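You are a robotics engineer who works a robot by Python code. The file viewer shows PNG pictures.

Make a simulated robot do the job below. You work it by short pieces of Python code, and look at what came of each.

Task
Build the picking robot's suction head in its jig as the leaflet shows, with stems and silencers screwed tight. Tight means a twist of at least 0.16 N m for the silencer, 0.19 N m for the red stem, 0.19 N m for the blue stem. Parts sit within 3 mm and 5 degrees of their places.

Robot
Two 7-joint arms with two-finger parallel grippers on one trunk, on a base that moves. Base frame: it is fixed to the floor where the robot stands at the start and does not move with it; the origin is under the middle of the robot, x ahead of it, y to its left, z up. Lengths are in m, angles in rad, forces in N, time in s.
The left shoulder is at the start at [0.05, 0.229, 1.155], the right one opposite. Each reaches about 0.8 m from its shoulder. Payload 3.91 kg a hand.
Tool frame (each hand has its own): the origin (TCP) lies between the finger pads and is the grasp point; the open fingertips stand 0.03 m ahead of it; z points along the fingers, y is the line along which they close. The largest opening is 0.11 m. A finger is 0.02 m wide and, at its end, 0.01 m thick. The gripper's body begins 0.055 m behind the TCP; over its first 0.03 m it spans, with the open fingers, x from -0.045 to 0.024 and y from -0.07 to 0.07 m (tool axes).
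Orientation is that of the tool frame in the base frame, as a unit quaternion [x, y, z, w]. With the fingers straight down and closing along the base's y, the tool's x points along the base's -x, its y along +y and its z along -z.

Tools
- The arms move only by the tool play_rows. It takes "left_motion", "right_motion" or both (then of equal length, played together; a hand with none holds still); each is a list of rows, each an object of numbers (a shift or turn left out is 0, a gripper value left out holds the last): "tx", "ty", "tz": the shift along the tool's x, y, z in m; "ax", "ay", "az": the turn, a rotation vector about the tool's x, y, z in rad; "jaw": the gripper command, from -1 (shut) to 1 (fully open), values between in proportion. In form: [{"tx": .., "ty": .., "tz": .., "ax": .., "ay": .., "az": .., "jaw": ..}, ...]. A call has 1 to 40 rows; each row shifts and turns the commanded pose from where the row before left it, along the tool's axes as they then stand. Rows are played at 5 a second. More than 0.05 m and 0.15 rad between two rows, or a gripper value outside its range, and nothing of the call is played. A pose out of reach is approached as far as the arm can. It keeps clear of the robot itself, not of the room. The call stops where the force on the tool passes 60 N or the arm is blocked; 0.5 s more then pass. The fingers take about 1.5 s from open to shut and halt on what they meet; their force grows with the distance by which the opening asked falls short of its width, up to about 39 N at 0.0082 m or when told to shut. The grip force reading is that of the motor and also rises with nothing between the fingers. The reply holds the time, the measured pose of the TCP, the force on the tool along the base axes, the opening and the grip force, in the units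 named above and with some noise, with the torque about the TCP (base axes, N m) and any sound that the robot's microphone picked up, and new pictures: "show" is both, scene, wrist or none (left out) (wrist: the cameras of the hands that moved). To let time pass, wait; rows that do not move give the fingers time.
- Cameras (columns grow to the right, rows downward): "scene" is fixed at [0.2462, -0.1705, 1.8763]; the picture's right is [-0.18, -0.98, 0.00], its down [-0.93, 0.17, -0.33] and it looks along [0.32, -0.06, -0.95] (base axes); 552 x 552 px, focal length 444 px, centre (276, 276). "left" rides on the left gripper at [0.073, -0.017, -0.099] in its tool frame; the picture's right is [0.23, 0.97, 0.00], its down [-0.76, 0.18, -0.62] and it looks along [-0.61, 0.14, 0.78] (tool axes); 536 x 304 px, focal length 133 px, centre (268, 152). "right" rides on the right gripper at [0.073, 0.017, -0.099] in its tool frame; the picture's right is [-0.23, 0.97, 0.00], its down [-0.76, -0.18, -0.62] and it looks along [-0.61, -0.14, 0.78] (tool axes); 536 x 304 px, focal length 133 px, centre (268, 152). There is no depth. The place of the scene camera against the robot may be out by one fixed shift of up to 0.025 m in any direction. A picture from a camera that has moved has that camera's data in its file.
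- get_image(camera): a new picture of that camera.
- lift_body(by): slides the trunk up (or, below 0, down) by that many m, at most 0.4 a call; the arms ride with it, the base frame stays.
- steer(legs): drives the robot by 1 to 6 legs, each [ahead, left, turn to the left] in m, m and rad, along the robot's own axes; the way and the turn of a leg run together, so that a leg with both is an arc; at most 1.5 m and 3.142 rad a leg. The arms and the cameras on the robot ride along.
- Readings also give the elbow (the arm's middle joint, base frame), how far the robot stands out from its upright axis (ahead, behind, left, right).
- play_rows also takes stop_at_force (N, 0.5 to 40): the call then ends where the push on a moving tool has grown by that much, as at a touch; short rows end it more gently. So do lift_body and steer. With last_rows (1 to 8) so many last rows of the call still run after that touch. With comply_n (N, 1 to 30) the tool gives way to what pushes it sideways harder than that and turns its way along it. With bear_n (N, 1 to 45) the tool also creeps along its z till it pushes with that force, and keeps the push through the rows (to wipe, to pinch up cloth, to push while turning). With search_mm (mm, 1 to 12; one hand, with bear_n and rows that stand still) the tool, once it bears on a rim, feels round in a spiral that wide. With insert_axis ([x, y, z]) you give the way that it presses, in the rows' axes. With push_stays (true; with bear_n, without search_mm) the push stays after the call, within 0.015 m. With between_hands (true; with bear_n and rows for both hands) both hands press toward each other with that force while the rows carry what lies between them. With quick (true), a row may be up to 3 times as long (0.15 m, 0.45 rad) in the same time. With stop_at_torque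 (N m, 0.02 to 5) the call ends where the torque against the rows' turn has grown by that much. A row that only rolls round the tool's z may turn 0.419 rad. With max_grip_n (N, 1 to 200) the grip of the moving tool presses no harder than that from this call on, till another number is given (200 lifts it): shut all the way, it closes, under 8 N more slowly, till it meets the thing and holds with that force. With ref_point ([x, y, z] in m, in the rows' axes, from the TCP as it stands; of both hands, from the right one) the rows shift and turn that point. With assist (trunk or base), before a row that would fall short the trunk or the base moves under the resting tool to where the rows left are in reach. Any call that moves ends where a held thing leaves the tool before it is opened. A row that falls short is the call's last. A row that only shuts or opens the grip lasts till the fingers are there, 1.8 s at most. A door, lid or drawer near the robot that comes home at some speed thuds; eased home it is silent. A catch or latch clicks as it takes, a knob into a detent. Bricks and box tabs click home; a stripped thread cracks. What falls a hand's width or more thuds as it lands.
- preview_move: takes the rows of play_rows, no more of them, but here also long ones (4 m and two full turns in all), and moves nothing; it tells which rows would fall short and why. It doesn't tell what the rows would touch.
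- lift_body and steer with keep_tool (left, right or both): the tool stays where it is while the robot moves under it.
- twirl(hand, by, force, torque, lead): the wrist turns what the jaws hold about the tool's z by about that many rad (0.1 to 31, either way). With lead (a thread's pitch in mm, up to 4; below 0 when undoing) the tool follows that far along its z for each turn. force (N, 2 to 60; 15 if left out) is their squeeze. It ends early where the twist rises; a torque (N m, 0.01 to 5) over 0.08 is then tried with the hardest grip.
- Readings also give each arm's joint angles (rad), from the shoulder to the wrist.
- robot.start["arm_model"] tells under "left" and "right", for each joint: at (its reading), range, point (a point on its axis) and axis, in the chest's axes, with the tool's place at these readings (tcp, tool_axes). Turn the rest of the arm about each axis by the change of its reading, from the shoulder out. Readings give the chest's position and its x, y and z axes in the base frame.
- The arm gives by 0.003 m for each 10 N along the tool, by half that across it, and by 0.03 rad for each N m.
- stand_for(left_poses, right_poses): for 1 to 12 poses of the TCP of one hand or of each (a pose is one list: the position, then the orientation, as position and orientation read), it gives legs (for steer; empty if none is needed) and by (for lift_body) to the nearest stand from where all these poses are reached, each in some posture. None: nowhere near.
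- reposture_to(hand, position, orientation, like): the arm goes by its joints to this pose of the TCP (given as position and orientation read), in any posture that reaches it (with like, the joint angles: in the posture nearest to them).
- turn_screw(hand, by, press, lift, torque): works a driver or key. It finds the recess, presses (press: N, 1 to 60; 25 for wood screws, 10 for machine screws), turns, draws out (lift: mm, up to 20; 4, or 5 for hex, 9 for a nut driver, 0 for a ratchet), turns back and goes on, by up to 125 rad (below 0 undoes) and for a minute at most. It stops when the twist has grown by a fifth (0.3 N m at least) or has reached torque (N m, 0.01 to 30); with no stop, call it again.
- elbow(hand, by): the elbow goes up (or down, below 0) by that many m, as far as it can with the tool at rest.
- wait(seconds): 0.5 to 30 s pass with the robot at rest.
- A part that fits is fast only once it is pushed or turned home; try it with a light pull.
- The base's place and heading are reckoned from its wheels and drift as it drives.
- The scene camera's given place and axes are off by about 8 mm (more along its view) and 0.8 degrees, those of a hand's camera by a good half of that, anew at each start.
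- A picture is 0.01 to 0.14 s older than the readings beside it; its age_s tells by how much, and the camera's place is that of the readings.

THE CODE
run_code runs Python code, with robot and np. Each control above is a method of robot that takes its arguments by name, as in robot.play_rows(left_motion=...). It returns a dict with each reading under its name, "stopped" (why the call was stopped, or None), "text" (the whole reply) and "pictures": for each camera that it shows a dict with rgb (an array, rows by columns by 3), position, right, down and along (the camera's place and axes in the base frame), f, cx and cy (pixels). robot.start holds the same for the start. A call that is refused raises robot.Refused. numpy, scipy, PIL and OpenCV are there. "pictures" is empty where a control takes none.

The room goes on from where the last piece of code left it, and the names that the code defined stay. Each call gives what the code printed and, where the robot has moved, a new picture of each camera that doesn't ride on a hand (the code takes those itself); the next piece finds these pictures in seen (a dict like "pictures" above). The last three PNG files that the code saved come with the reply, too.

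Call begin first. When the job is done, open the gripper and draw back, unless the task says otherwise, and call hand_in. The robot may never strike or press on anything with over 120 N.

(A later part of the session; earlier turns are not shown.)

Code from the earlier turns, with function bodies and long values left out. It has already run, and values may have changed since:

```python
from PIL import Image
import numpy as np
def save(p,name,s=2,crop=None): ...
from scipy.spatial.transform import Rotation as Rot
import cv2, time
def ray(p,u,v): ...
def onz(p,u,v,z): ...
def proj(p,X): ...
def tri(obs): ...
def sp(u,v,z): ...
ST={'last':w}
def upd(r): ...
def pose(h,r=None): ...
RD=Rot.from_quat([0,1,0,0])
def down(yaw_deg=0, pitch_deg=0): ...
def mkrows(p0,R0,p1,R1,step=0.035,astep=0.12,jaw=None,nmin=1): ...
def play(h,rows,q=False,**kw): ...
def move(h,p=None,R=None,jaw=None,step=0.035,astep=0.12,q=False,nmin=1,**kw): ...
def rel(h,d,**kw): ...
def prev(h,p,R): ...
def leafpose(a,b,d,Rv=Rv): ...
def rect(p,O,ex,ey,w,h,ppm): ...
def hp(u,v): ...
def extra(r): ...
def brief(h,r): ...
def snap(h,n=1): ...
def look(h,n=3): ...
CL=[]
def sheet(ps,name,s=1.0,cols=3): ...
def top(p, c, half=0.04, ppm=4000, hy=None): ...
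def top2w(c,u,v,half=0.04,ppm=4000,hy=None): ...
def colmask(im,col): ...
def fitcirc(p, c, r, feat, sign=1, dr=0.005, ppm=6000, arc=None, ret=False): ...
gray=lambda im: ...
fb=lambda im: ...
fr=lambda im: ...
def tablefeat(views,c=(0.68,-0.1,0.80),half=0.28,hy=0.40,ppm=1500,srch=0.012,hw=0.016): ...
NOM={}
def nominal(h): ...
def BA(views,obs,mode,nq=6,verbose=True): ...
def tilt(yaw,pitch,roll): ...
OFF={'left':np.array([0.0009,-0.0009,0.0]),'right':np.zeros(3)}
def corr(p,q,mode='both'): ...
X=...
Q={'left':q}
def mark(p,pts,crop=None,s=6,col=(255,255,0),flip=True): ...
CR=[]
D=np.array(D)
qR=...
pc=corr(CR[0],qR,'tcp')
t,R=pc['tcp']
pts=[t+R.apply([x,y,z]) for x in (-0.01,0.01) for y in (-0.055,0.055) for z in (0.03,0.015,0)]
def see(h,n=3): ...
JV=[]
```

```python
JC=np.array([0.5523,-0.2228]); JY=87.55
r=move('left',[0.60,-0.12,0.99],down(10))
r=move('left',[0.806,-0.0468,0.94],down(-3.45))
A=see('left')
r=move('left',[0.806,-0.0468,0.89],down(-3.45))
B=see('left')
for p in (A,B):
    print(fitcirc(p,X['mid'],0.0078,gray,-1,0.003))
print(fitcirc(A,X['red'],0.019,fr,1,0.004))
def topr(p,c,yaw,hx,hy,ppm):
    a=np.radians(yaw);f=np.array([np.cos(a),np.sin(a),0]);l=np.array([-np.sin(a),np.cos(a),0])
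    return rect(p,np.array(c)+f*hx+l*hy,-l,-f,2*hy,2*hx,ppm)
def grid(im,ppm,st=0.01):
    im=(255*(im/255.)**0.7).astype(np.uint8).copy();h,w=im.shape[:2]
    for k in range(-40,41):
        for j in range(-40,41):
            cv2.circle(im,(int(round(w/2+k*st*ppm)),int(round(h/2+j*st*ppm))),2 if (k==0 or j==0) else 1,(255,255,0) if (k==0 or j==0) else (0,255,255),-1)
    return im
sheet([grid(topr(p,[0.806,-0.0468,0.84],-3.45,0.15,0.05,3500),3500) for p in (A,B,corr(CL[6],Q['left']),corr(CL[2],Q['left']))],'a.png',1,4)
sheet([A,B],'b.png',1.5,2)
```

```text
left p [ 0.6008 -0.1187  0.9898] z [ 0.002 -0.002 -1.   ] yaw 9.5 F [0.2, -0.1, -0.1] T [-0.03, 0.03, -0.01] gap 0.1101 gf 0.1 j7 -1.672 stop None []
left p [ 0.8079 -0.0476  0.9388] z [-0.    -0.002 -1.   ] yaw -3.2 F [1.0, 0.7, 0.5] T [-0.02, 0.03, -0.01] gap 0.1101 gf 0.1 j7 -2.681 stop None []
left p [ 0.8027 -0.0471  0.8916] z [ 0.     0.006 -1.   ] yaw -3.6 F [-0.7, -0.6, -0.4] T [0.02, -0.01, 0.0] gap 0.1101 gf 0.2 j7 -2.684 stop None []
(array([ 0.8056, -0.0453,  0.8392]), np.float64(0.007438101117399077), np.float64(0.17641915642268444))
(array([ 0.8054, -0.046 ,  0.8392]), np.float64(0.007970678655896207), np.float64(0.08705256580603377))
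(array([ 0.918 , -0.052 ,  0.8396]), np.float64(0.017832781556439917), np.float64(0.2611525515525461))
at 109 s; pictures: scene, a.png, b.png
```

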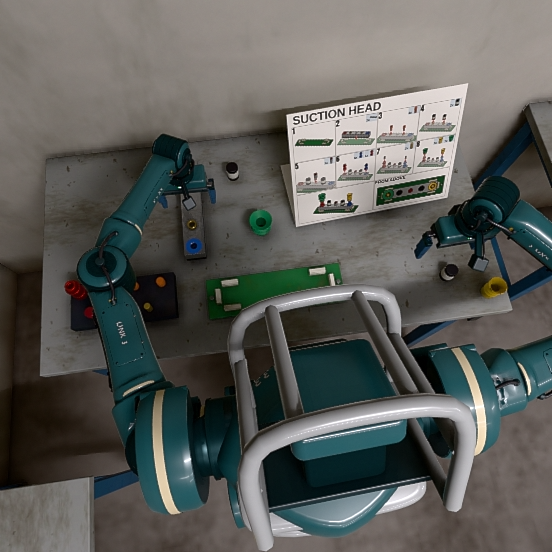

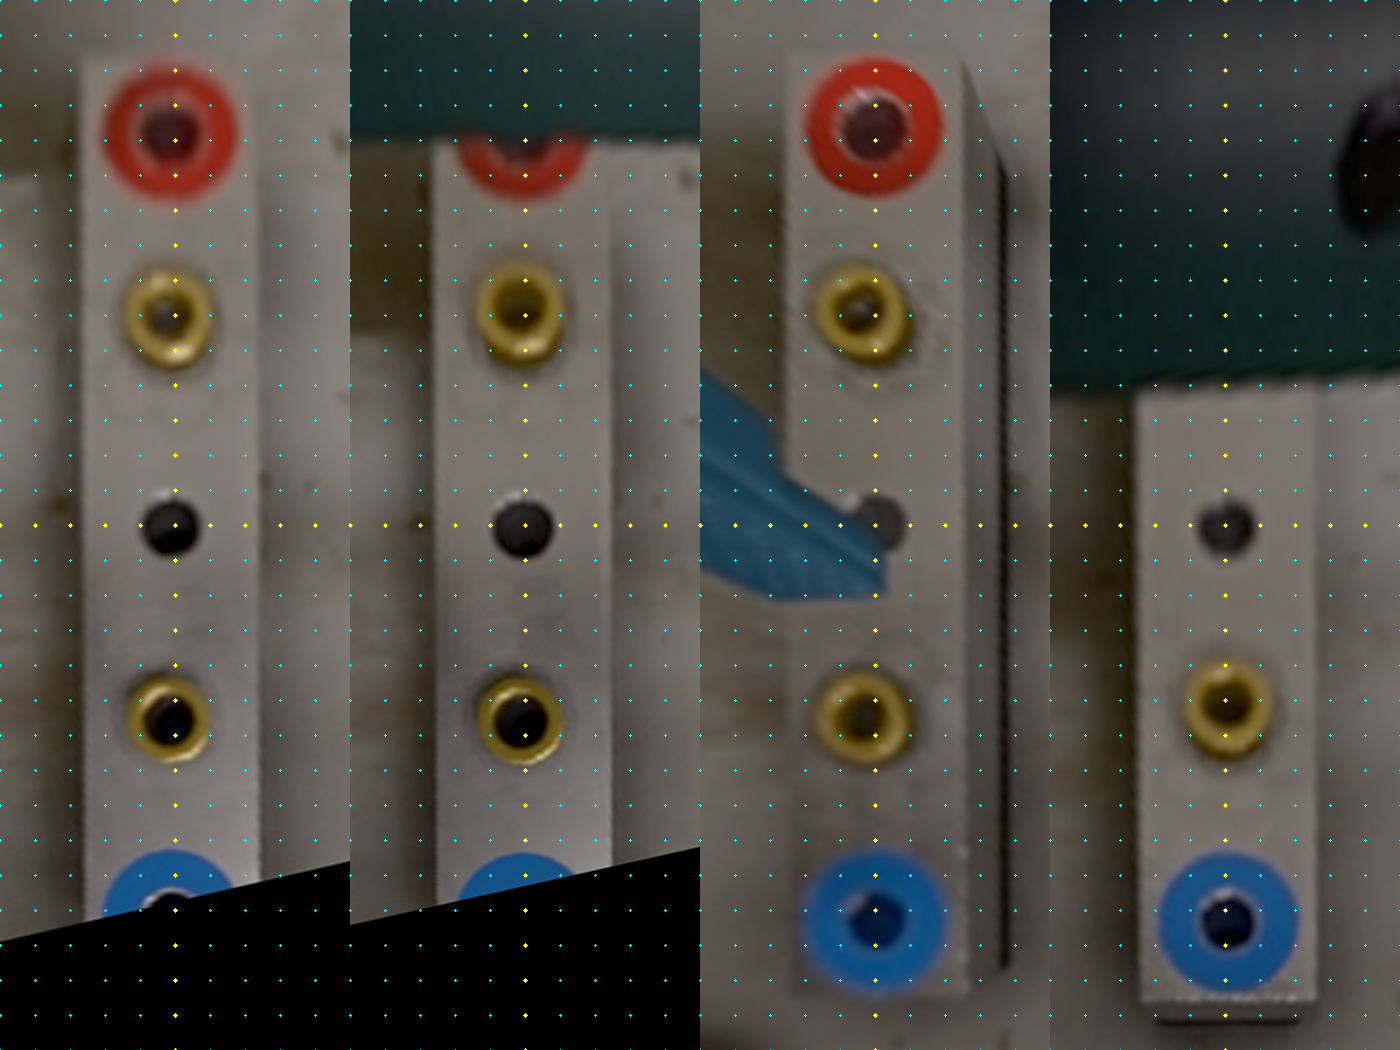

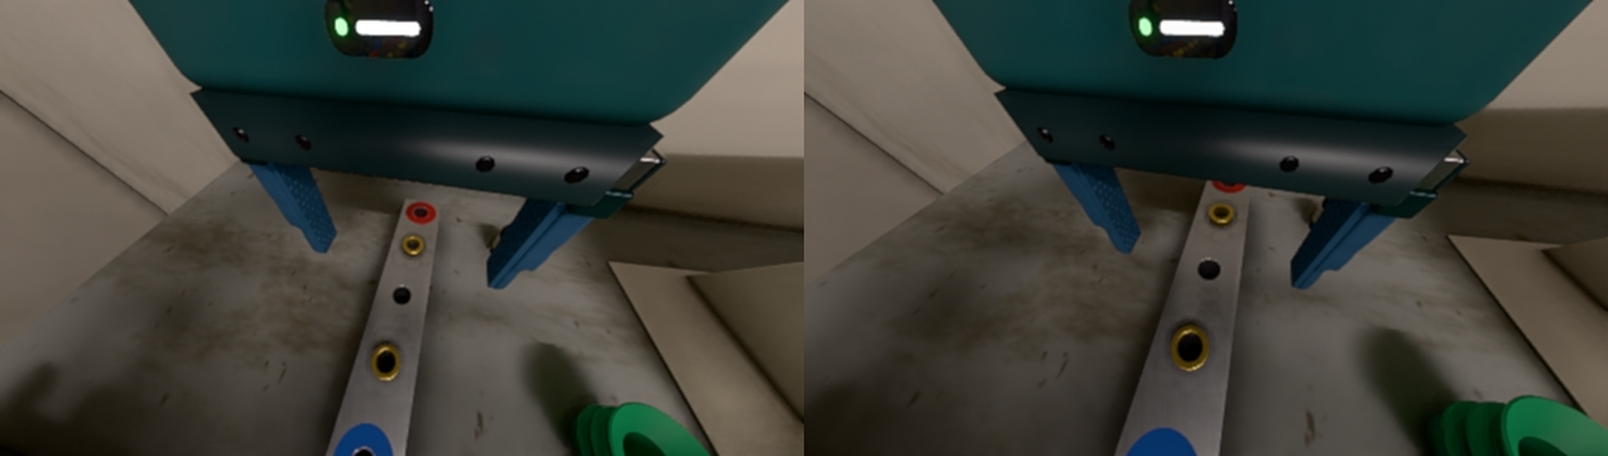

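```python
def fused(h,p=None):
    if p is None: p=snap(h,1)
    t,R=p['tcp']; Rc=Rot.from_matrix(np.array([p['right'],p['down'],p['along']]).T)
    Rt=Rc*NOM[h][1].inv(); tt=np.array(p['position'])-OFF[h]-Rt.apply(NOM[h][0])
    return (t+tt)/2, R*Rot.from_rotvec(0.5*(R.inv()*Rt).as_rotvec())
ZR=dict(tx=0.,ty=0.,tz=0.)
def settle(h,p,R,tol=0.0005,atol=0.004,n=4,v=False):
    p=np.array(p,float)
    for i in range(n+1):
        t,Rm=fused(h); e=p-t; a=(Rm.inv()*R).as_rotvec()
        if v: print('  err',e*1000,a*1000)
        if (np.abs(e).max()<tol and np.abs(a).max()<atol) or i==n: break
        g=1.0 if i==0 else 0.8
        r=play(h,mkrows(t,Rm,t+e*g,Rm*Rot.from_rotvec(a*g),0.02,0.1)+[ZR],q=True)
        if r['stopped'] or extra(r): brief(h,r); break
    print(h,'settled err mm',np.round(e*1000,1),'mrad',np.round(a*1000,1),'it',i)
    return t,Rm
def jawv(gap): return float(np.clip(gap/0.055-1,-1,1))
def grip(h,gap=None,n=None,q=False):
    kw={} if n is None else dict(max_grip_n=n)
    return play(h,[dict(jaw=-1. if gap is None else jawv(gap)),ZR,ZR],q=q,**kw)
BC=np.array([0.8058,-0.0463]); Rb=down(-3.45)
grip('left',0.08)
settle('left',[*BC,0.88],Rb,v=True)
r=move('left',[*BC,0.843],Rb,step=0.01,stop_at_force=6)
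settle('left',[*BC,0.843],Rb,v=True)
r=grip('left',None,200)
A=see('left'); sheet([A],'a.png',2.5,1)
```

```text
left p [ 0.8029 -0.0472  0.8921] z [-0.004  0.006 -1.   ] yaw -3.6 F [0.09, -0.01, 0.09] T [0.0, -0.02, 0.02] gap 0.08 gf 0.0 j7 -2.693 stop None []
  err [  2.5993   0.6145 -11.6744] [ 5.3863 -5.0758 -3.7747]
  err [-1.6671 -0.0439  0.0456] [-4.0665  1.605   4.6884]
  err [-0.3364 -0.5719  0.5714] [-3.8352  1.8853  5.4557]
  err [-0.0107  0.6793 -0.7285] [ 6.4424  2.7536 -3.1859]
  err [1.8678 1.0084 1.6784] [-3.5311  2.3968 -2.0209]
left settled err mm [1.9 1.  1.7] mrad [-3.5  2.4 -2. ] it 4
left p [ 0.806  -0.0436  0.8443] z [-0.006 -0.002 -1.   ] yaw -3.6 F [0.1, -0.4, -0.1] T [-0.01, 0.01, 0.0] gap 0.08 gf 0.0 j7 -2.754 stop None []
  err [-0.3051 -2.0876 -1.0485] [-2.1034 -6.8834 -1.2017]
  err [ 0.8002 -0.3351 -0.5668] [ 7.701   2.6164 -1.6971]
  err [-1.0264  0.0453 -0.6881] [-2.2166  1.844   6.4239]
  err [-1.3151 -0.6512  0.14  ] [-1.903   2.0636 -1.756 ]
  err [0.3064 1.1873 1.2047] [-1.9675  0.8723 -2.5698]
left settled err mm [0.3 1.2 1.2] mrad [-2.   0.9 -2.6] it 4
left p [ 0.8071 -0.0455  0.8426] z [-0.002  0.    -1.   ] yaw -3.3 F [1.6, 0.57, 1.11] T [-0.04, 0.04, 0.06] gap 0.05 gf 39.0 j7 -2.738 stop None []
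at 118 s; pictures: scene, a.png
```

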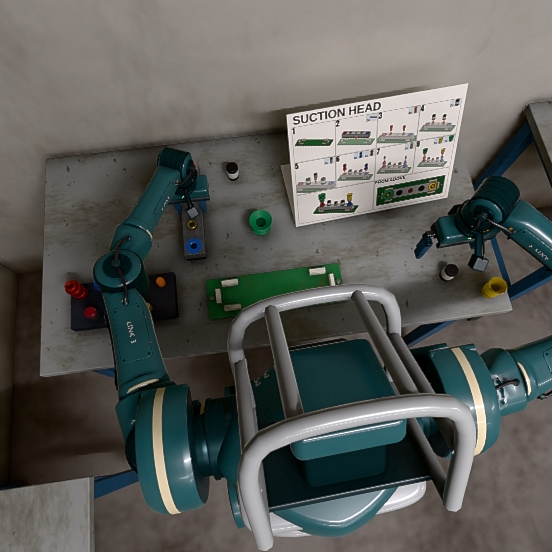

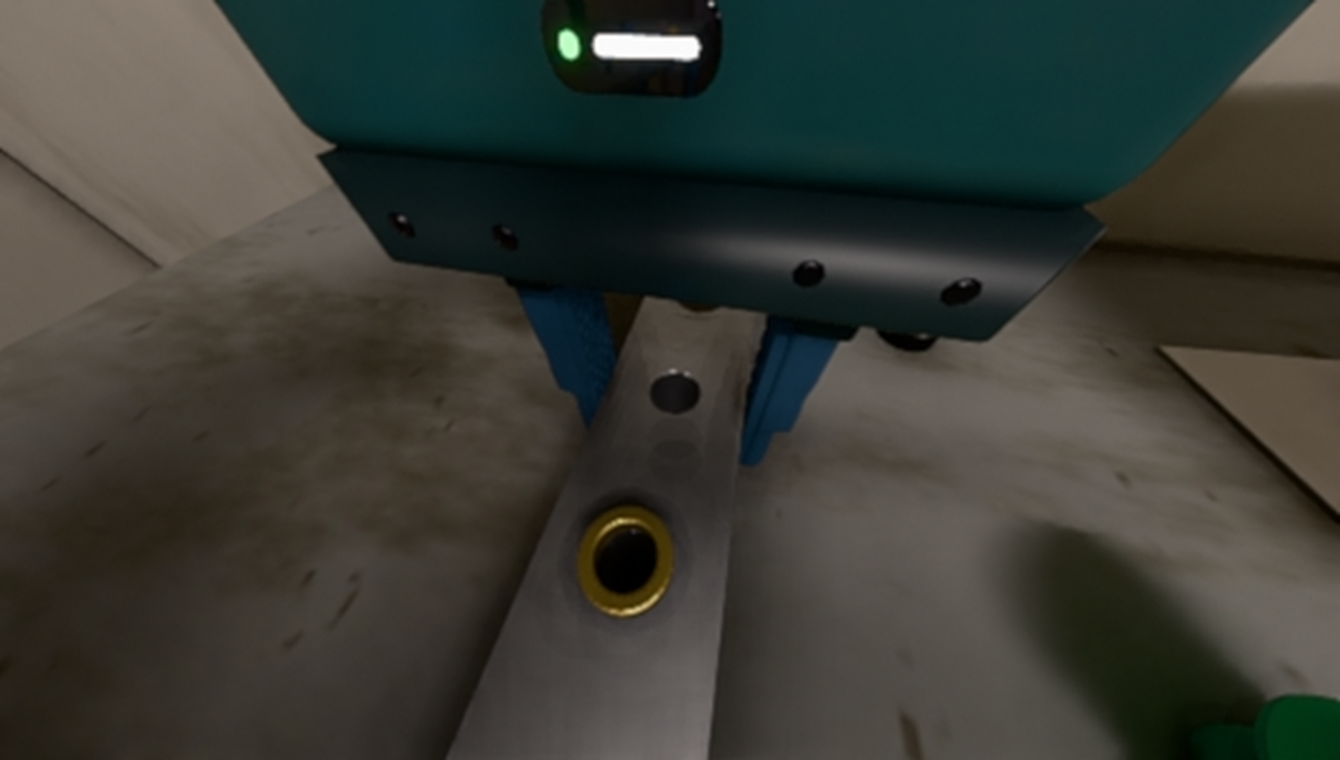

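```python
def incam(p):
    # camera in tool frame
    h=p['hand'];q=Q[h];t,R=NOM[h];o=t+R.apply(q[:3]);M=(R*Rot.from_rotvec(q[3:6])).as_matrix()
    # express in a 'virtual base' where tool is RD at origin (x ahead, y left, z up)
    d=dict(p);d.update(position=RD.apply(o),right=RD.apply(M[:,0]),down=RD.apply(M[:,1]),along=RD.apply(M[:,2]));return d
Ai=incam(A); print(fitcirc(Ai,[0,0,-0.003],0.008,gray,-1,0.003))
r=rel('left',[0,0,0.02],step=0.007); r=rel('left',[0,0,0.09],step=0.02)
B=see('left');Bi=incam(B); print(fitcirc(Bi,[0,0,-0.003],0.008,gray,-1,0.003)); brief('left',ST['last'])
sheet([grid(topr(p,[-0.02,0,-0.003],0,0.08,0.05,5000),5000) for p in (Ai,Bi)],'a.png',1,2)
```

```text
(array([-0.0009,  0.0004, -0.003 ]), np.float64(0.008604667569227455), np.float64(0.0866254824486738))
left p [ 0.805  -0.0468  0.8624] z [-0.006 -0.002 -1.   ] yaw -3.4 F [0.0, -0.4, -13.8] T [-0.03, -0.03, 0.0] gap 0.05 gf 38.5 j7 -2.709 stop None []
left p [ 0.8056 -0.0472  0.953 ] z [-0.006 -0.002 -1.   ] yaw -3.4 F [-1.6, -0.6, -13.8] T [0.01, -0.07, -0.01] gap 0.05 gf 38.7 j7 -2.672 stop None []
(array([-0.0008,  0.0003, -0.003 ]), np.float64(0.008259605250773482), np.float64(0.16318346350947172))
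left p [ 0.8064 -0.0473  0.9519] z [-0.006 -0.002 -1.   ] yaw -3.4 F [0.0, 0.57, -14.16] T [0.01, -0.06, 0.02] gap 0.05 gf 39.0 j7 -2.672 stop None []
at 122 s; pictures: scene, a.png
```

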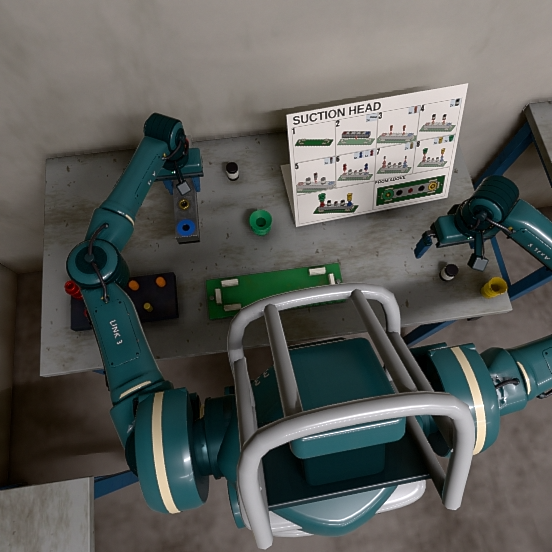

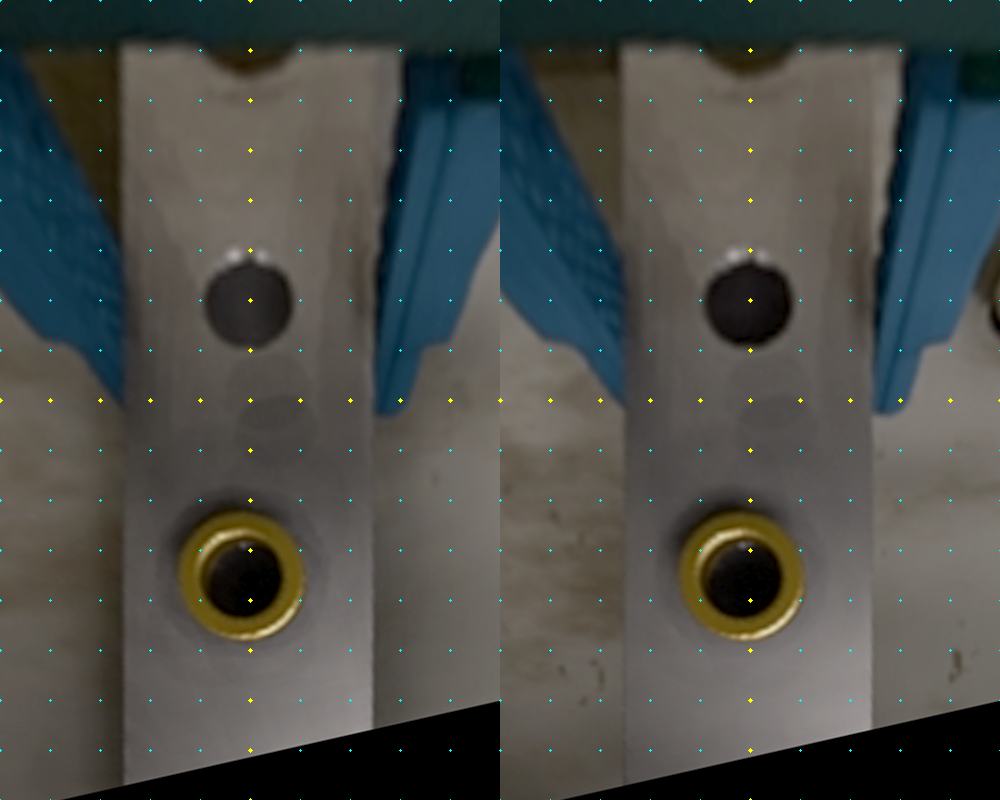

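```python
r=move('left',[0.66,-0.07,0.97],down(0),step=0.025)
r=move('left',[0.60,-0.12,0.97],down(JY),step=0.025,astep=0.09)
Rj=down(JY); fj=np.array([np.cos(np.radians(JY)),np.sin(np.radians(JY))])
PJ=JC+0.0007*fj
r=move('left',[*PJ,0.95],Rj,step=0.02)
r=move('left',[*PJ,0.885],Rj,step=0.012)
settle('left',[*PJ,0.882],Rj,tol=0.0007,atol=0.005,v=True)
A=see('left'); sheet([A],'a.png',2.5,1)
print(fitcirc(incam(A),[0,0,-0.003],0.008,gray,-1,0.003))
```

```text
left p [ 0.6601 -0.0693  0.9717] z [ 0.004  0.006 -1.   ] yaw -0.1 F [0.0, -0.7, -13.2] T [0.03, 0.01, 0.0] gap 0.05 gf 39.1 j7 -2.091 stop None []
left p [ 0.5977 -0.1222  0.9671] z [-0.001 -0.001 -1.   ] yaw 87.6 F [0.2, 1.0, -14.0] T [0.0, -0.03, -0.02] gap 0.05 gf 39.2 j7 -0.3 stop None []
left p [ 0.5541 -0.221   0.9493] z [-0.001 -0.001 -1.   ] yaw 87.5 F [-0.8, 0.3, -14.2] T [0.04, 0.0, 0.01] gap 0.05 gf 38.6 j7 -0.03 stop None []
left p [ 0.5521 -0.2227  0.8866] z [ 0.001 -0.001 -1.   ] yaw 87.7 F [-1.1, -0.3, -14.8] T [0.02, -0.01, 0.0] gap 0.05 gf 39.2 j7 -0.009 stop None []
  err [ 0.337   0.4047 -4.3564] [-2.0916 -0.9725  1.7098]
  err [-0.4394 -0.2217  0.8439] [-1.4796 -1.1176  2.5582]
  err [-0.1987 -1.0389 -1.5795] [-3.1369 -1.7857  3.2674]
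  err [0.3677 0.4535 0.148 ] [-0.175 -0.497 -6.876]
  err [0.2581 0.5764 1.5685] [-0.8547  0.63    2.7129]
left settled err mm [0.3 0.6 1.6] mrad [-0.9  0.6  2.7] it 4
(array([-0.0003,  0.0005, -0.003 ]), np.float64(0.008679622502423632), np.float64(0.07712453017017037))
at 133 s; pictures: scene, a.png
```

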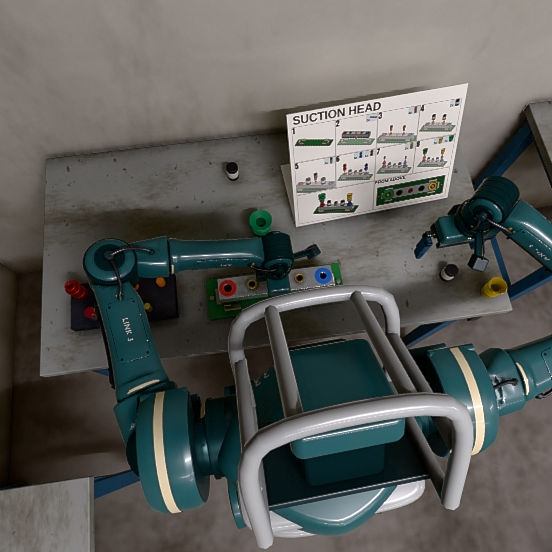

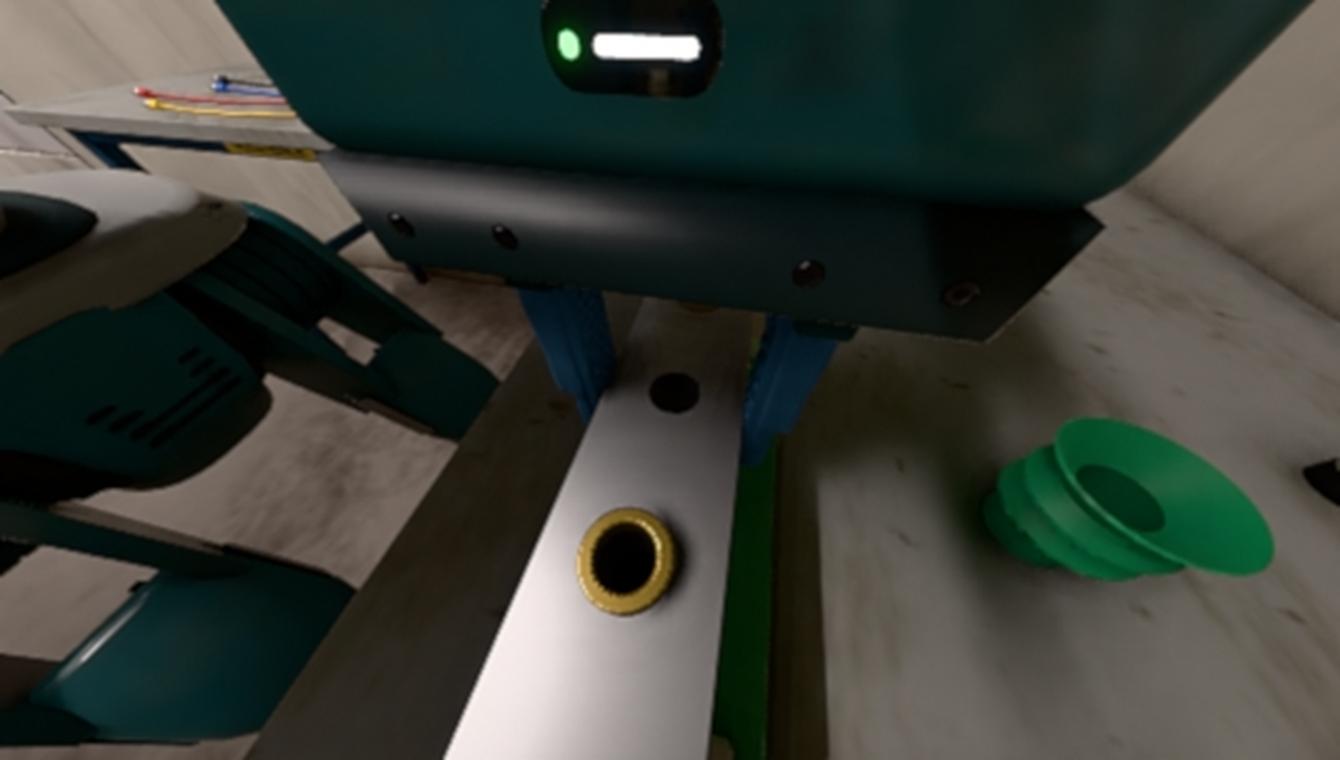

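```python
def push(h,d,f=6,step=0.003,q=False,**kw):
    # straight base-frame displacement, pure translation
    p0,R0=pose(h); return play(h,mkrows(p0,R0,p0+np.array(d,float),R0,step),stop_at_force=f,q=q,**kw)
r=push('left',[0,0,-0.038],10)
r=upd(robot.wait(seconds=0.6));brief('left',r)
```

```text
left p [ 0.5532 -0.2213  0.8532] z [-0.    -0.006 -1.   ] yaw 87.7 F [2.2, -0.5, -11.4] T [-0.03, -0.02, 0.0] gap 0.05 gf 39.0 j7 -0.012 stop stopped in row 13 (left hand): the force on the tool changed by as much as was asked; the commanded pose now lies on the row's line, as far along as the tool got ["stopped in row 13 (left hand): the force on the tool changed by as much as was asked; the commanded pose now lies on the row's line, as far along as the tool got"]
left p [ 0.5532 -0.2213  0.8532] z [ 0.001 -0.004 -1.   ] yaw 87.7 F [2.49, -0.89, -10.97] T [-0.28, 0.04, -0.03] gap 0.05 gf 38.6 j7 -0.012 stop None []
at 137 s; pictures: scene
```

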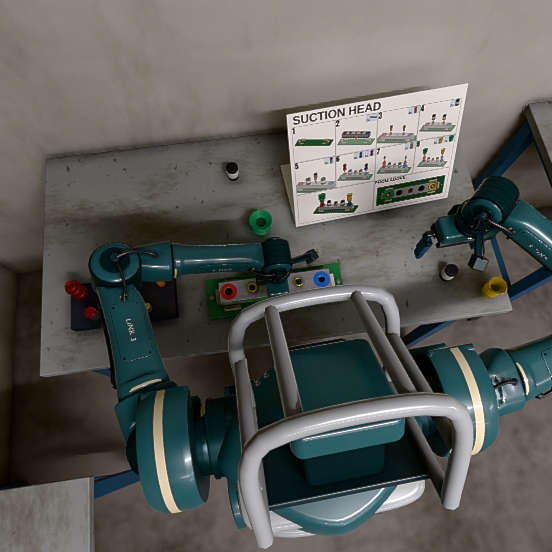

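```python
def nudge(h,d,q=False,**kw):
    p0,R0=pose(h); return play(h,mkrows(p0,R0,p0+np.array(d,float),R0,0.002)+[ZR,ZR,ZR],q=q,**kw)
for i in range(3):
    r=nudge('left',[0,0,-0.0017])
```

```text
left p [ 0.5532 -0.2213  0.8532] z [-0.    -0.006 -1.   ] yaw 87.7 F [2.42, -0.03, -8.76] T [-0.28, 0.02, -0.01] gap 0.05 gf 38.6 j7 -0.012 stop None []
left p [ 0.5532 -0.2213  0.8532] z [ 0.001 -0.004 -1.   ] yaw 87.7 F [3.9, 0.5, -4.36] T [-0.21, 0.1, -0.02] gap 0.05 gf 39.0 j7 -0.012 stop None []
left p [ 0.5532 -0.2213  0.8532] z [-0.    -0.006 -1.   ] yaw 87.7 F [4.42, 0.61, -2.41] T [-0.25, 0.14, -0.03] gap 0.05 gf 38.8 j7 -0.014 stop None []
at 140 s; pictures: scene
```

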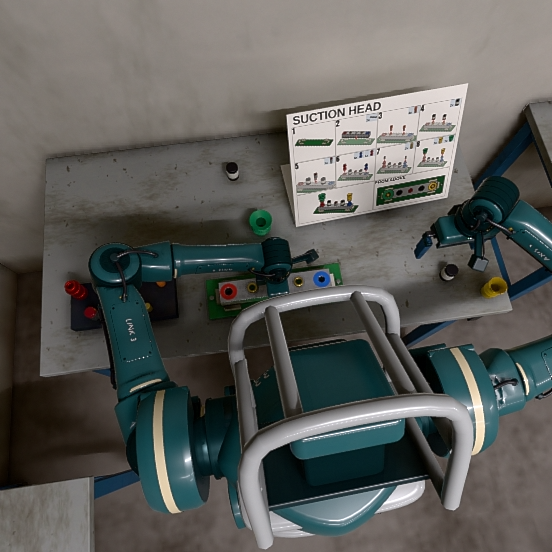

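```python
r=grip('left',0.075)
r=rel('left',[0,0,0.07],step=0.02)
r=grip('left',0.11)
BV=[see('left')]
for x,y,z,yw,pt in [(0.553,-0.28,0.93,88,0),(0.553,-0.10,0.93,88,0),(0.57,-0.15,0.93,0,0),(0.57,-0.29,0.93,0,0),(0.53,-0.22,0.94,0,25)]:
    r=move('left',[x,y,z],down(yw,pt)); BV.append(see('left'))
sheet(BV,'a.png',1.4,2)
J3=lambda s,z,t=0: np.array([*(JC+s*fj+t*np.array([fj[1],-fj[0]])),z])
sheet([grid(topr(p,J3(0,0.85),JY-90,0.05,0.16,2500),2500) for p in BV],'b.png',1,2)
```

```text
left p [ 0.5531 -0.2216  0.853 ] z [ 0.002  0.004 -1.   ] yaw 87.6 F [-0.03, 0.26, -1.32] T [0.01, 0.01, 0.03] gap 0.0751 gf 0.0 j7 -0.012 stop None []
left p [ 0.554  -0.2219  0.9174] z [ 0.002  0.004 -1.   ] yaw 87.6 F [0.9, -0.1, 0.2] T [0.01, 0.02, 0.01] gap 0.0751 gf 0.1 j7 -0.017 stop None []
left p [ 0.5542 -0.2218  0.9173] z [ 0.002  0.004 -1.   ] yaw 87.6 F [0.06, 0.0, 0.09] T [0.0, 0.0, 0.01] gap 0.11 gf 0.1 j7 -0.017 stop None []
left p [ 0.5527 -0.2792  0.9292] z [-0.003  0.    -1.   ] yaw 88.2 F [0.4, -0.2, 0.5] T [0.0, 0.0, 0.01] gap 0.11 gf 0.3 j7 0.014 stop None []
left p [ 0.5512 -0.1004  0.9321] z [ 0.003 -0.    -1.   ] yaw 87.6 F [0.4, -0.7, 0.5] T [0.01, 0.02, -0.05] gap 0.11 gf 0.1 j7 -0.188 stop None []
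left p [ 0.5696 -0.1496  0.9288] z [-0.006  0.    -1.   ] yaw -0.3 F [0.0, -0.5, -0.6] T [-0.04, 0.0, 0.0] gap 0.11 gf 0.0 j7 -1.698 stop None []
left p [ 0.5704 -0.2899  0.9293] z [ 0.002  0.002 -1.   ] yaw 0.5 F [-0.4, 0.4, 0.1] T [-0.04, 0.0, 0.03] gap 0.11 gf 0.1 j7 -1.578 stop None []
left p [ 0.5297 -0.2218  0.942 ] z [ 0.424 -0.007 -0.906] yaw -0.2 F [0.4, -0.2, -0.6] T [-0.03, -0.02, -0.01] gap 0.11 gf 0.1 j7 -1.096 stop None []
at 156 s; pictures: scene, a.png, b.png
```

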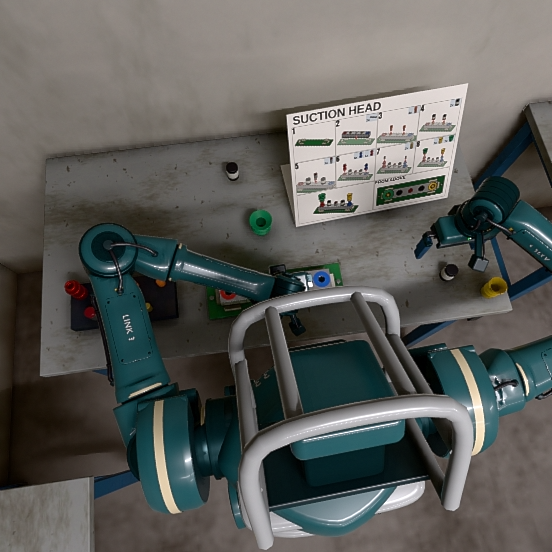

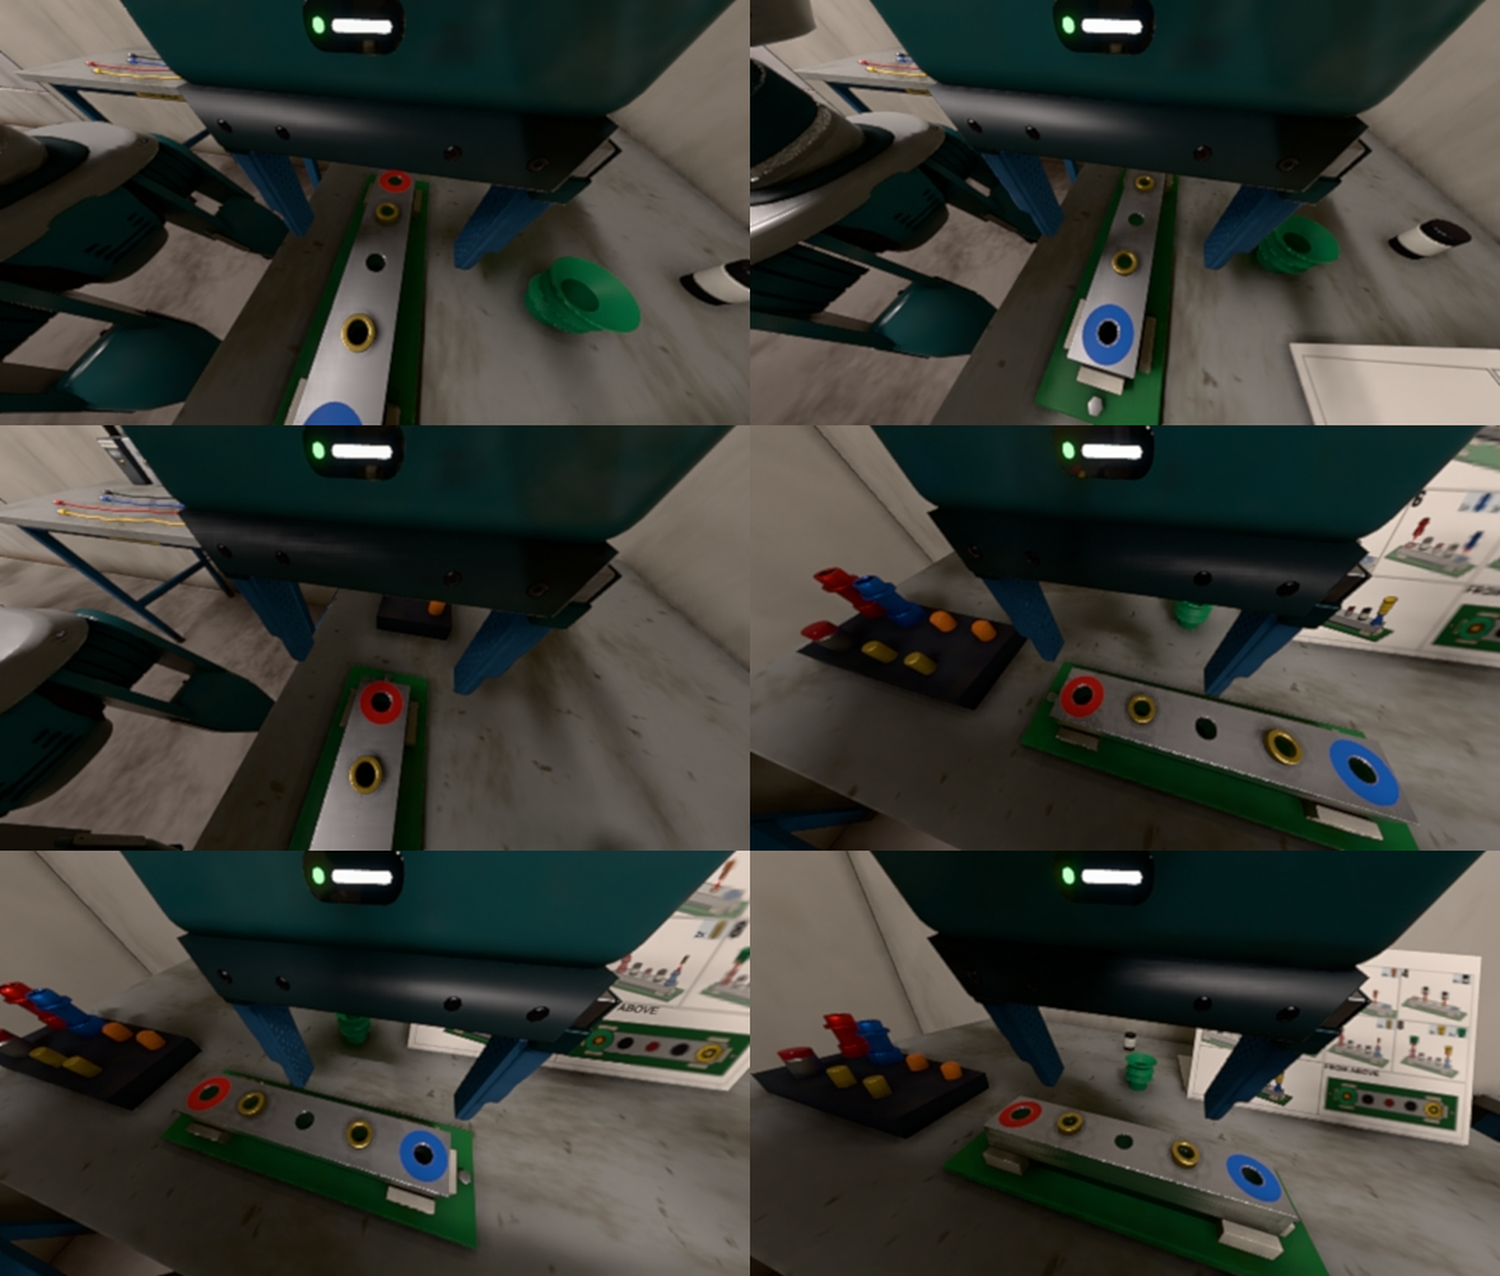

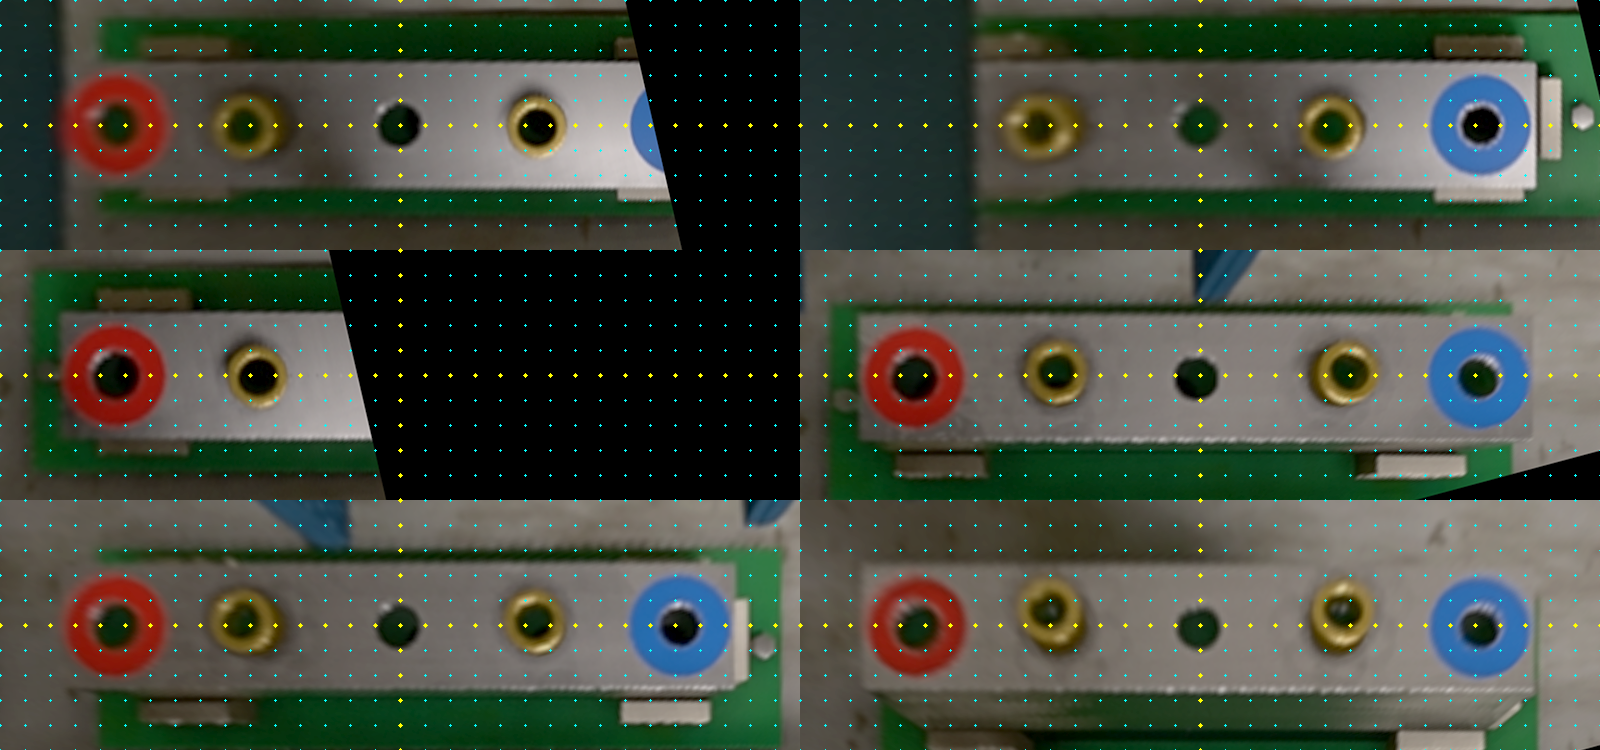

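```python
fbr=lambda im:colmask(im,'brass')
def multi(views,c,r,f,sg,dr=0.003):
    ob=[]
    for p in views:
        cc,rr,e=fitcirc(p,c,r,f,sg,dr); ob.append((p,*proj(p,cc)))
    Xx,res=tri(ob); return Xx,rr,np.round(np.array(res),1).tolist()
PR=multi([BV[i] for i in (2,3,4,5)],J3(0.1135,0.85),0.0195,fr,1);print(PR)
PB=multi([BV[i] for i in (1,3,4,5)],J3(-0.112,0.85),0.0195,fb,1);print(PB)
print(multi([BV[i] for i in (0,1,3,4,5)],J3(0.0005,0.85),0.008,gray,-1))
print(multi([BV[i] for i in (0,2,3,4,5)],J3(0.057,0.857),0.008,gray,-1))
print(multi([BV[i] for i in (0,1,3,4,5)],J3(-0.056,0.857),0.008,gray,-1))
r=move('left',[0.56,-0.10,0.97],down(0))
RV=[]
for x,y,z,yw,pt in [(0.62,0.06,0.95,0,0),(0.66,0.13,0.96,0,0),(0.62,0.21,0.96,0,0),(0.54,0.12,0.94,0,20),(0.58,0.08,0.95,80,0),(0.58,0.18,0.97,80,0)]:
    r=move('left',[x,y,z],down(yw,pt)); RV.append(see('left'))
sheet(RV,'a.png',1.5,2)
```

```text
(array([ 0.5569, -0.1084,  0.8493]), np.float64(0.018744300805375563), [[0.1, 0.1], [-0.3, 0.3], [-0.2, -0.1], [0.4, -0.0]])
(array([ 0.5472, -0.3349,  0.8492]), np.float64(0.01945668067878784), [[0.4, -0.0], [0.3, 0.7], [-0.1, -0.2], [0.2, 0.0]])
(array([ 0.5521, -0.2218,  0.8486]), np.float64(0.0076055376219750495), [[0.1, 0.1], [-0.0, 0.1], [-0.1, 0.4], [-0.3, -0.2], [0.1, -0.1]])
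(array([ 0.5544, -0.1658,  0.8573]), np.float64(0.006552231613526696), [[0.1, 0.2], [-0.1, 0.5], [-0.5, 0.4], [-0.2, -0.2], [0.1, -0.1]])
(array([ 0.5495, -0.2779,  0.8571]), np.float64(0.0060698365023712725), [[0.2, 0.2], [0.1, -0.1], [-0.0, 0.4], [-0.3, -0.3], [0.4, 0.2]])
left p [ 0.5638 -0.0998  0.9686] z [-0.004 -0.002 -1.   ] yaw -0.0 F [1.0, 0.0, -0.1] T [0.0, 0.0, 0.02] gap 0.11 gf 0.1 j7 -1.778 stop None []
left p [0.6194 0.0612 0.95  ] z [-0.002 -0.002 -1.   ] yaw -0.0 F [0.0, -0.6, -0.8] T [-0.04, 0.01, 0.02] gap 0.11 gf 0.0 j7 -2.313 stop None []
left p [0.6605 0.1286 0.9616] z [ 0.006 -0.004 -1.   ] yaw 0.0 F [0.1, 0.0, 0.9] T [0.01, 0.02, -0.01] gap 0.11 gf 0.1 j7 -2.58 stop None []
left p [0.6187 0.2118 0.9607] z [ 0.     0.006 -1.   ] yaw 0.0 F [-0.4, -0.4, 0.6] T [0.01, 0.02, 0.01] gap 0.11 gf 0.0 j7 -2.766 stop None []
left p [0.5378 0.1201 0.9395] z [ 0.343  0.004 -0.939] yaw 0.1 F [1.0, -0.4, 0.1] T [-0.02, -0.01, -0.02] gap 0.11 gf 0.0 j7 -2.292 stop None []
left p [0.5814 0.0802 0.9518] z [ 0.005 -0.003 -1.   ] yaw 80.0 F [-0.1, 0.6, 0.1] T [-0.03, 0.01, 0.02] gap 0.11 gf 0.0 j7 -0.909 stop None []
left p [0.5783 0.1822 0.968 ] z [ 0.003 -0.003 -1.   ] yaw 80.0 F [0.4, -0.1, -0.8] T [0.01, 0.03, 0.01] gap 0.11 gf 0.2 j7 -1.246 stop None []
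at 169 s; pictures: scene, a.png
```

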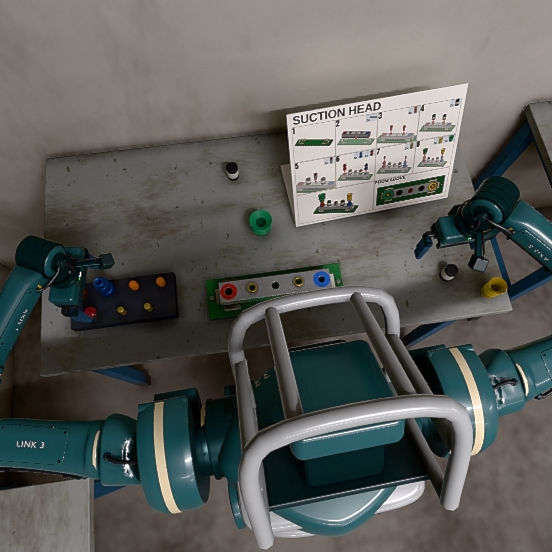

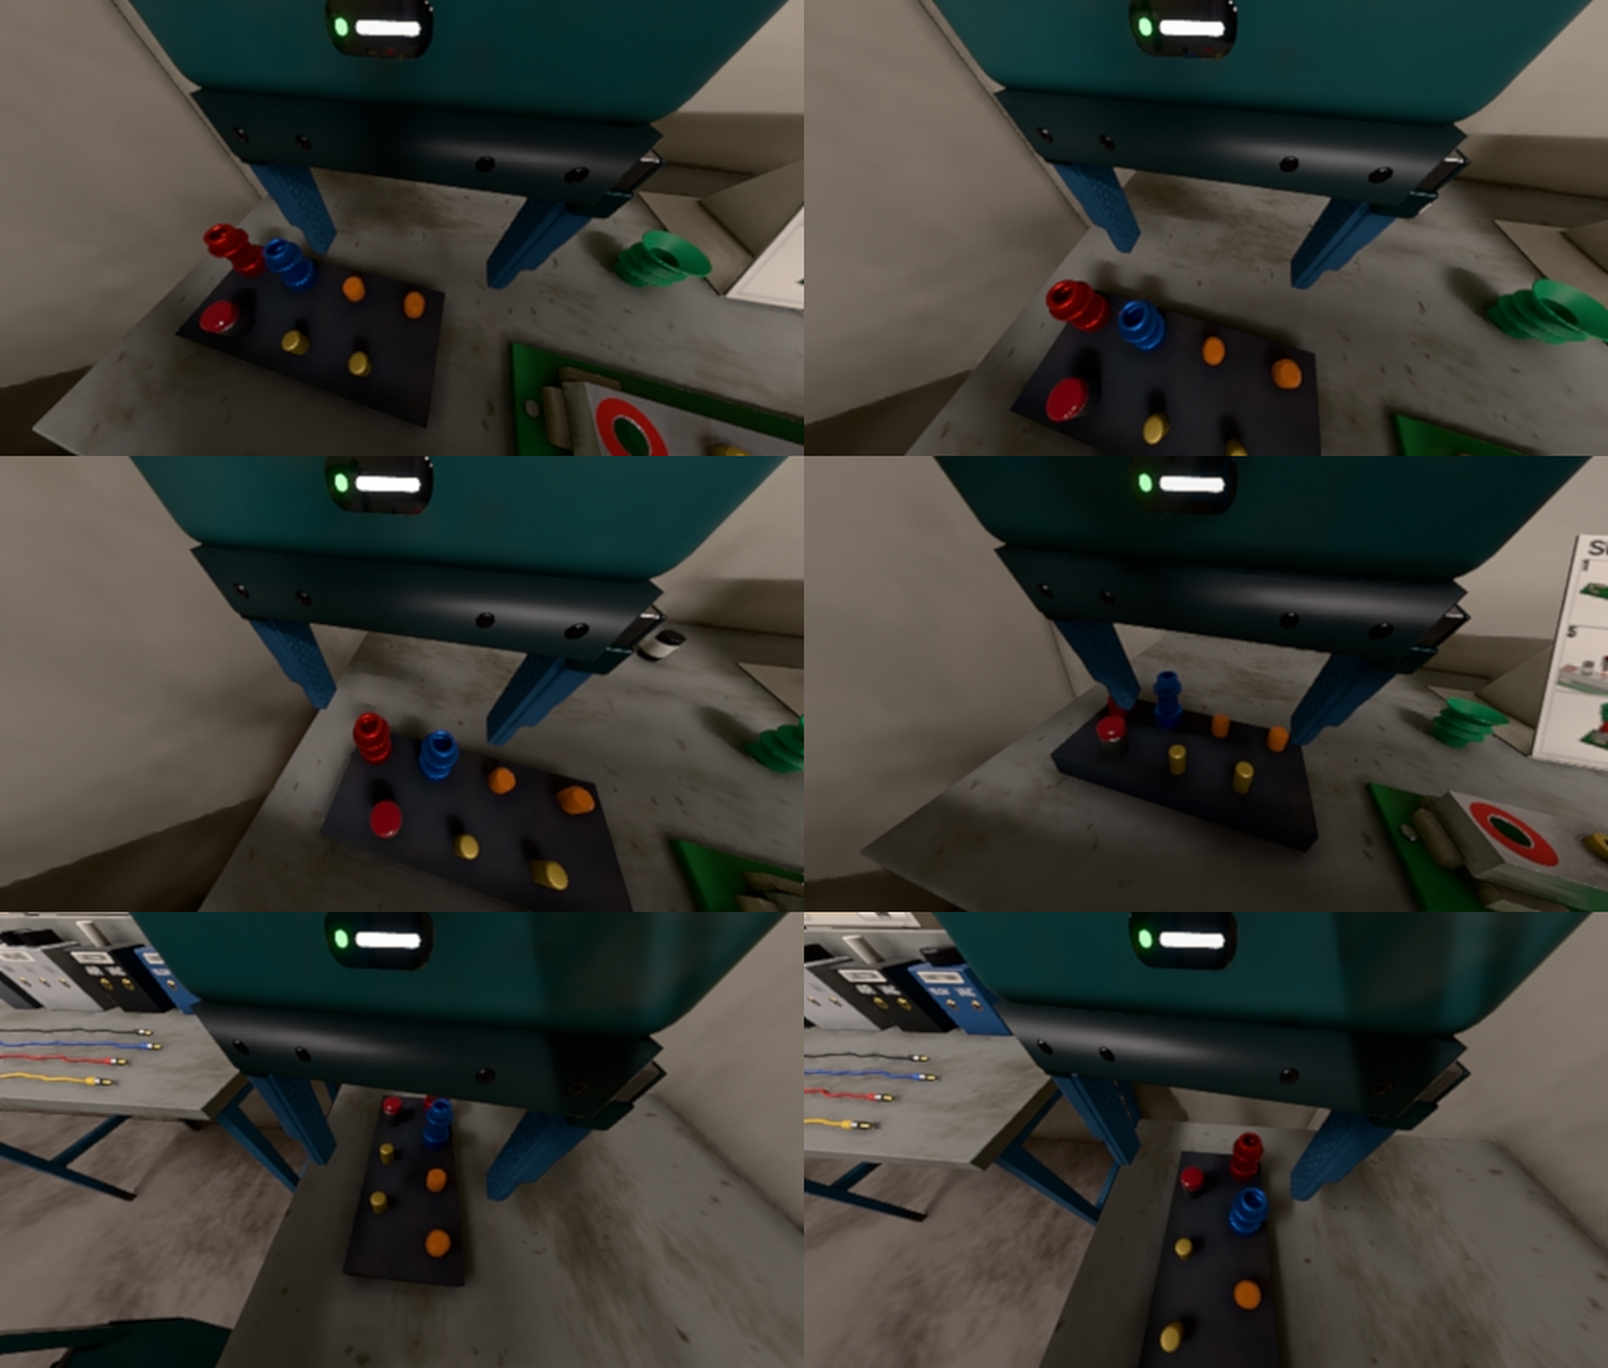

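```python
PORT=dict(red=np.array([0.5569,-0.1084]),b1=np.array([0.5545,-0.1654]),mid=np.array([0.5521,-0.2218]),b2=np.array([0.5496,-0.2781]),blue=np.array([0.5472,-0.3349]))
def sh(i,u,v,s=1.5,cols=2): return (536-(u/s-536*(i%cols)),304-(v/s-304*(i//cols)))
def T(views,lst,**k): return tri([(views[i],*sh(i,u,v,**k)) for i,u,v in lst])
RP={}
for nm,l in dict(o1=[(0,414,303),(1,1288,373),(2,580,799),(3,1279,732),(4,438,1241)],o2=[(0,352,286),(1,1213,349),(2,504,778),(3,1221,720),(4,436,1175),(5,1247,1295)],
  f1=[(0,358,362),(2,556,878),(3,1244,769),(4,378,1198)],f2=[(0,290,341),(1,1153,431),(2,468,847),(3,1177,752),(4,386,1149),(5,1183,1247)],
  plug=[(0,217,316),(1,1066,399),(2,386,818),(3,1110,727),(4,392,1104),(5,1191,1177)],blue=[(0,277,249),(1,1135,313),(2,441,742),(3,1166,677),(5,1253,1199)],red=[(0,218,234),(1,1061,293),(2,370,724),(5,1249,1140)],
  rackFR=[(0,427,424),(3,1317,836),(4,345,1272)],rackBR=[(0,444,293),(1,1315,353),(4,465,1284)]).items():
    RP[nm],e=T(RV,l);print(nm,RP[nm],np.abs(e).max())
def side(p,c,z0,z1,hw=0.03,ppm=6000,g=True):
    d=np.array(c[:2])-p['position'][:2];d/=np.linalg.norm(d);rt=np.array([d[1],-d[0],0])
    im=rect(p,np.array([c[0],c[1],z1])-rt*hw,rt,[0,0,-1],2*hw,z1-z0,ppm)
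    im=(255*(im/255.)**0.65).astype(np.uint8)
    if g:
        for z in np.arange(np.ceil(z0*100)/100,z1,0.01):
            v=int((z1-z)*ppm); cv2.putText(im,'%d'%round(z*1000),(0,v+4),0,0.4,(255,255,0),1)
            for k in range(-int(hw*100)+1,int(hw*100)+1): cv2.circle(im,(int((hw+k*0.01)*ppm),v),1,(255,255,0) if k==0 else (0,255,255),-1)
    return im
sheet([side(RV[3],RP[n],0.80,0.91,0.025,4500) for n in ['o1','o2','f1','f2','plug','blue']]+[side(BV[5],RP[n],0.80,0.91,0.025,4500) for n in ['o1','o2','f1','f2','plug','blue']],'a.png',1,6)
```

```text
o1 [0.6129 0.0508 0.8478] 0.6
o2 [0.615  0.1154 0.8487] 1.4
f1 [0.5543 0.0864 0.8514] 1.9
f2 [0.5565 0.148  0.8509] 0.7
plug [0.5592 0.2151 0.8622] 1.3
blue [0.6197 0.1814 0.8897] 1.6
red [0.6208 0.2443 0.894 ] 1.1
rackFR [0.5292 0.0244 0.8257] 1.1
rackBR [0.6363 0.021  0.8316] 0.6
at 169 s; pictures: a.png
```

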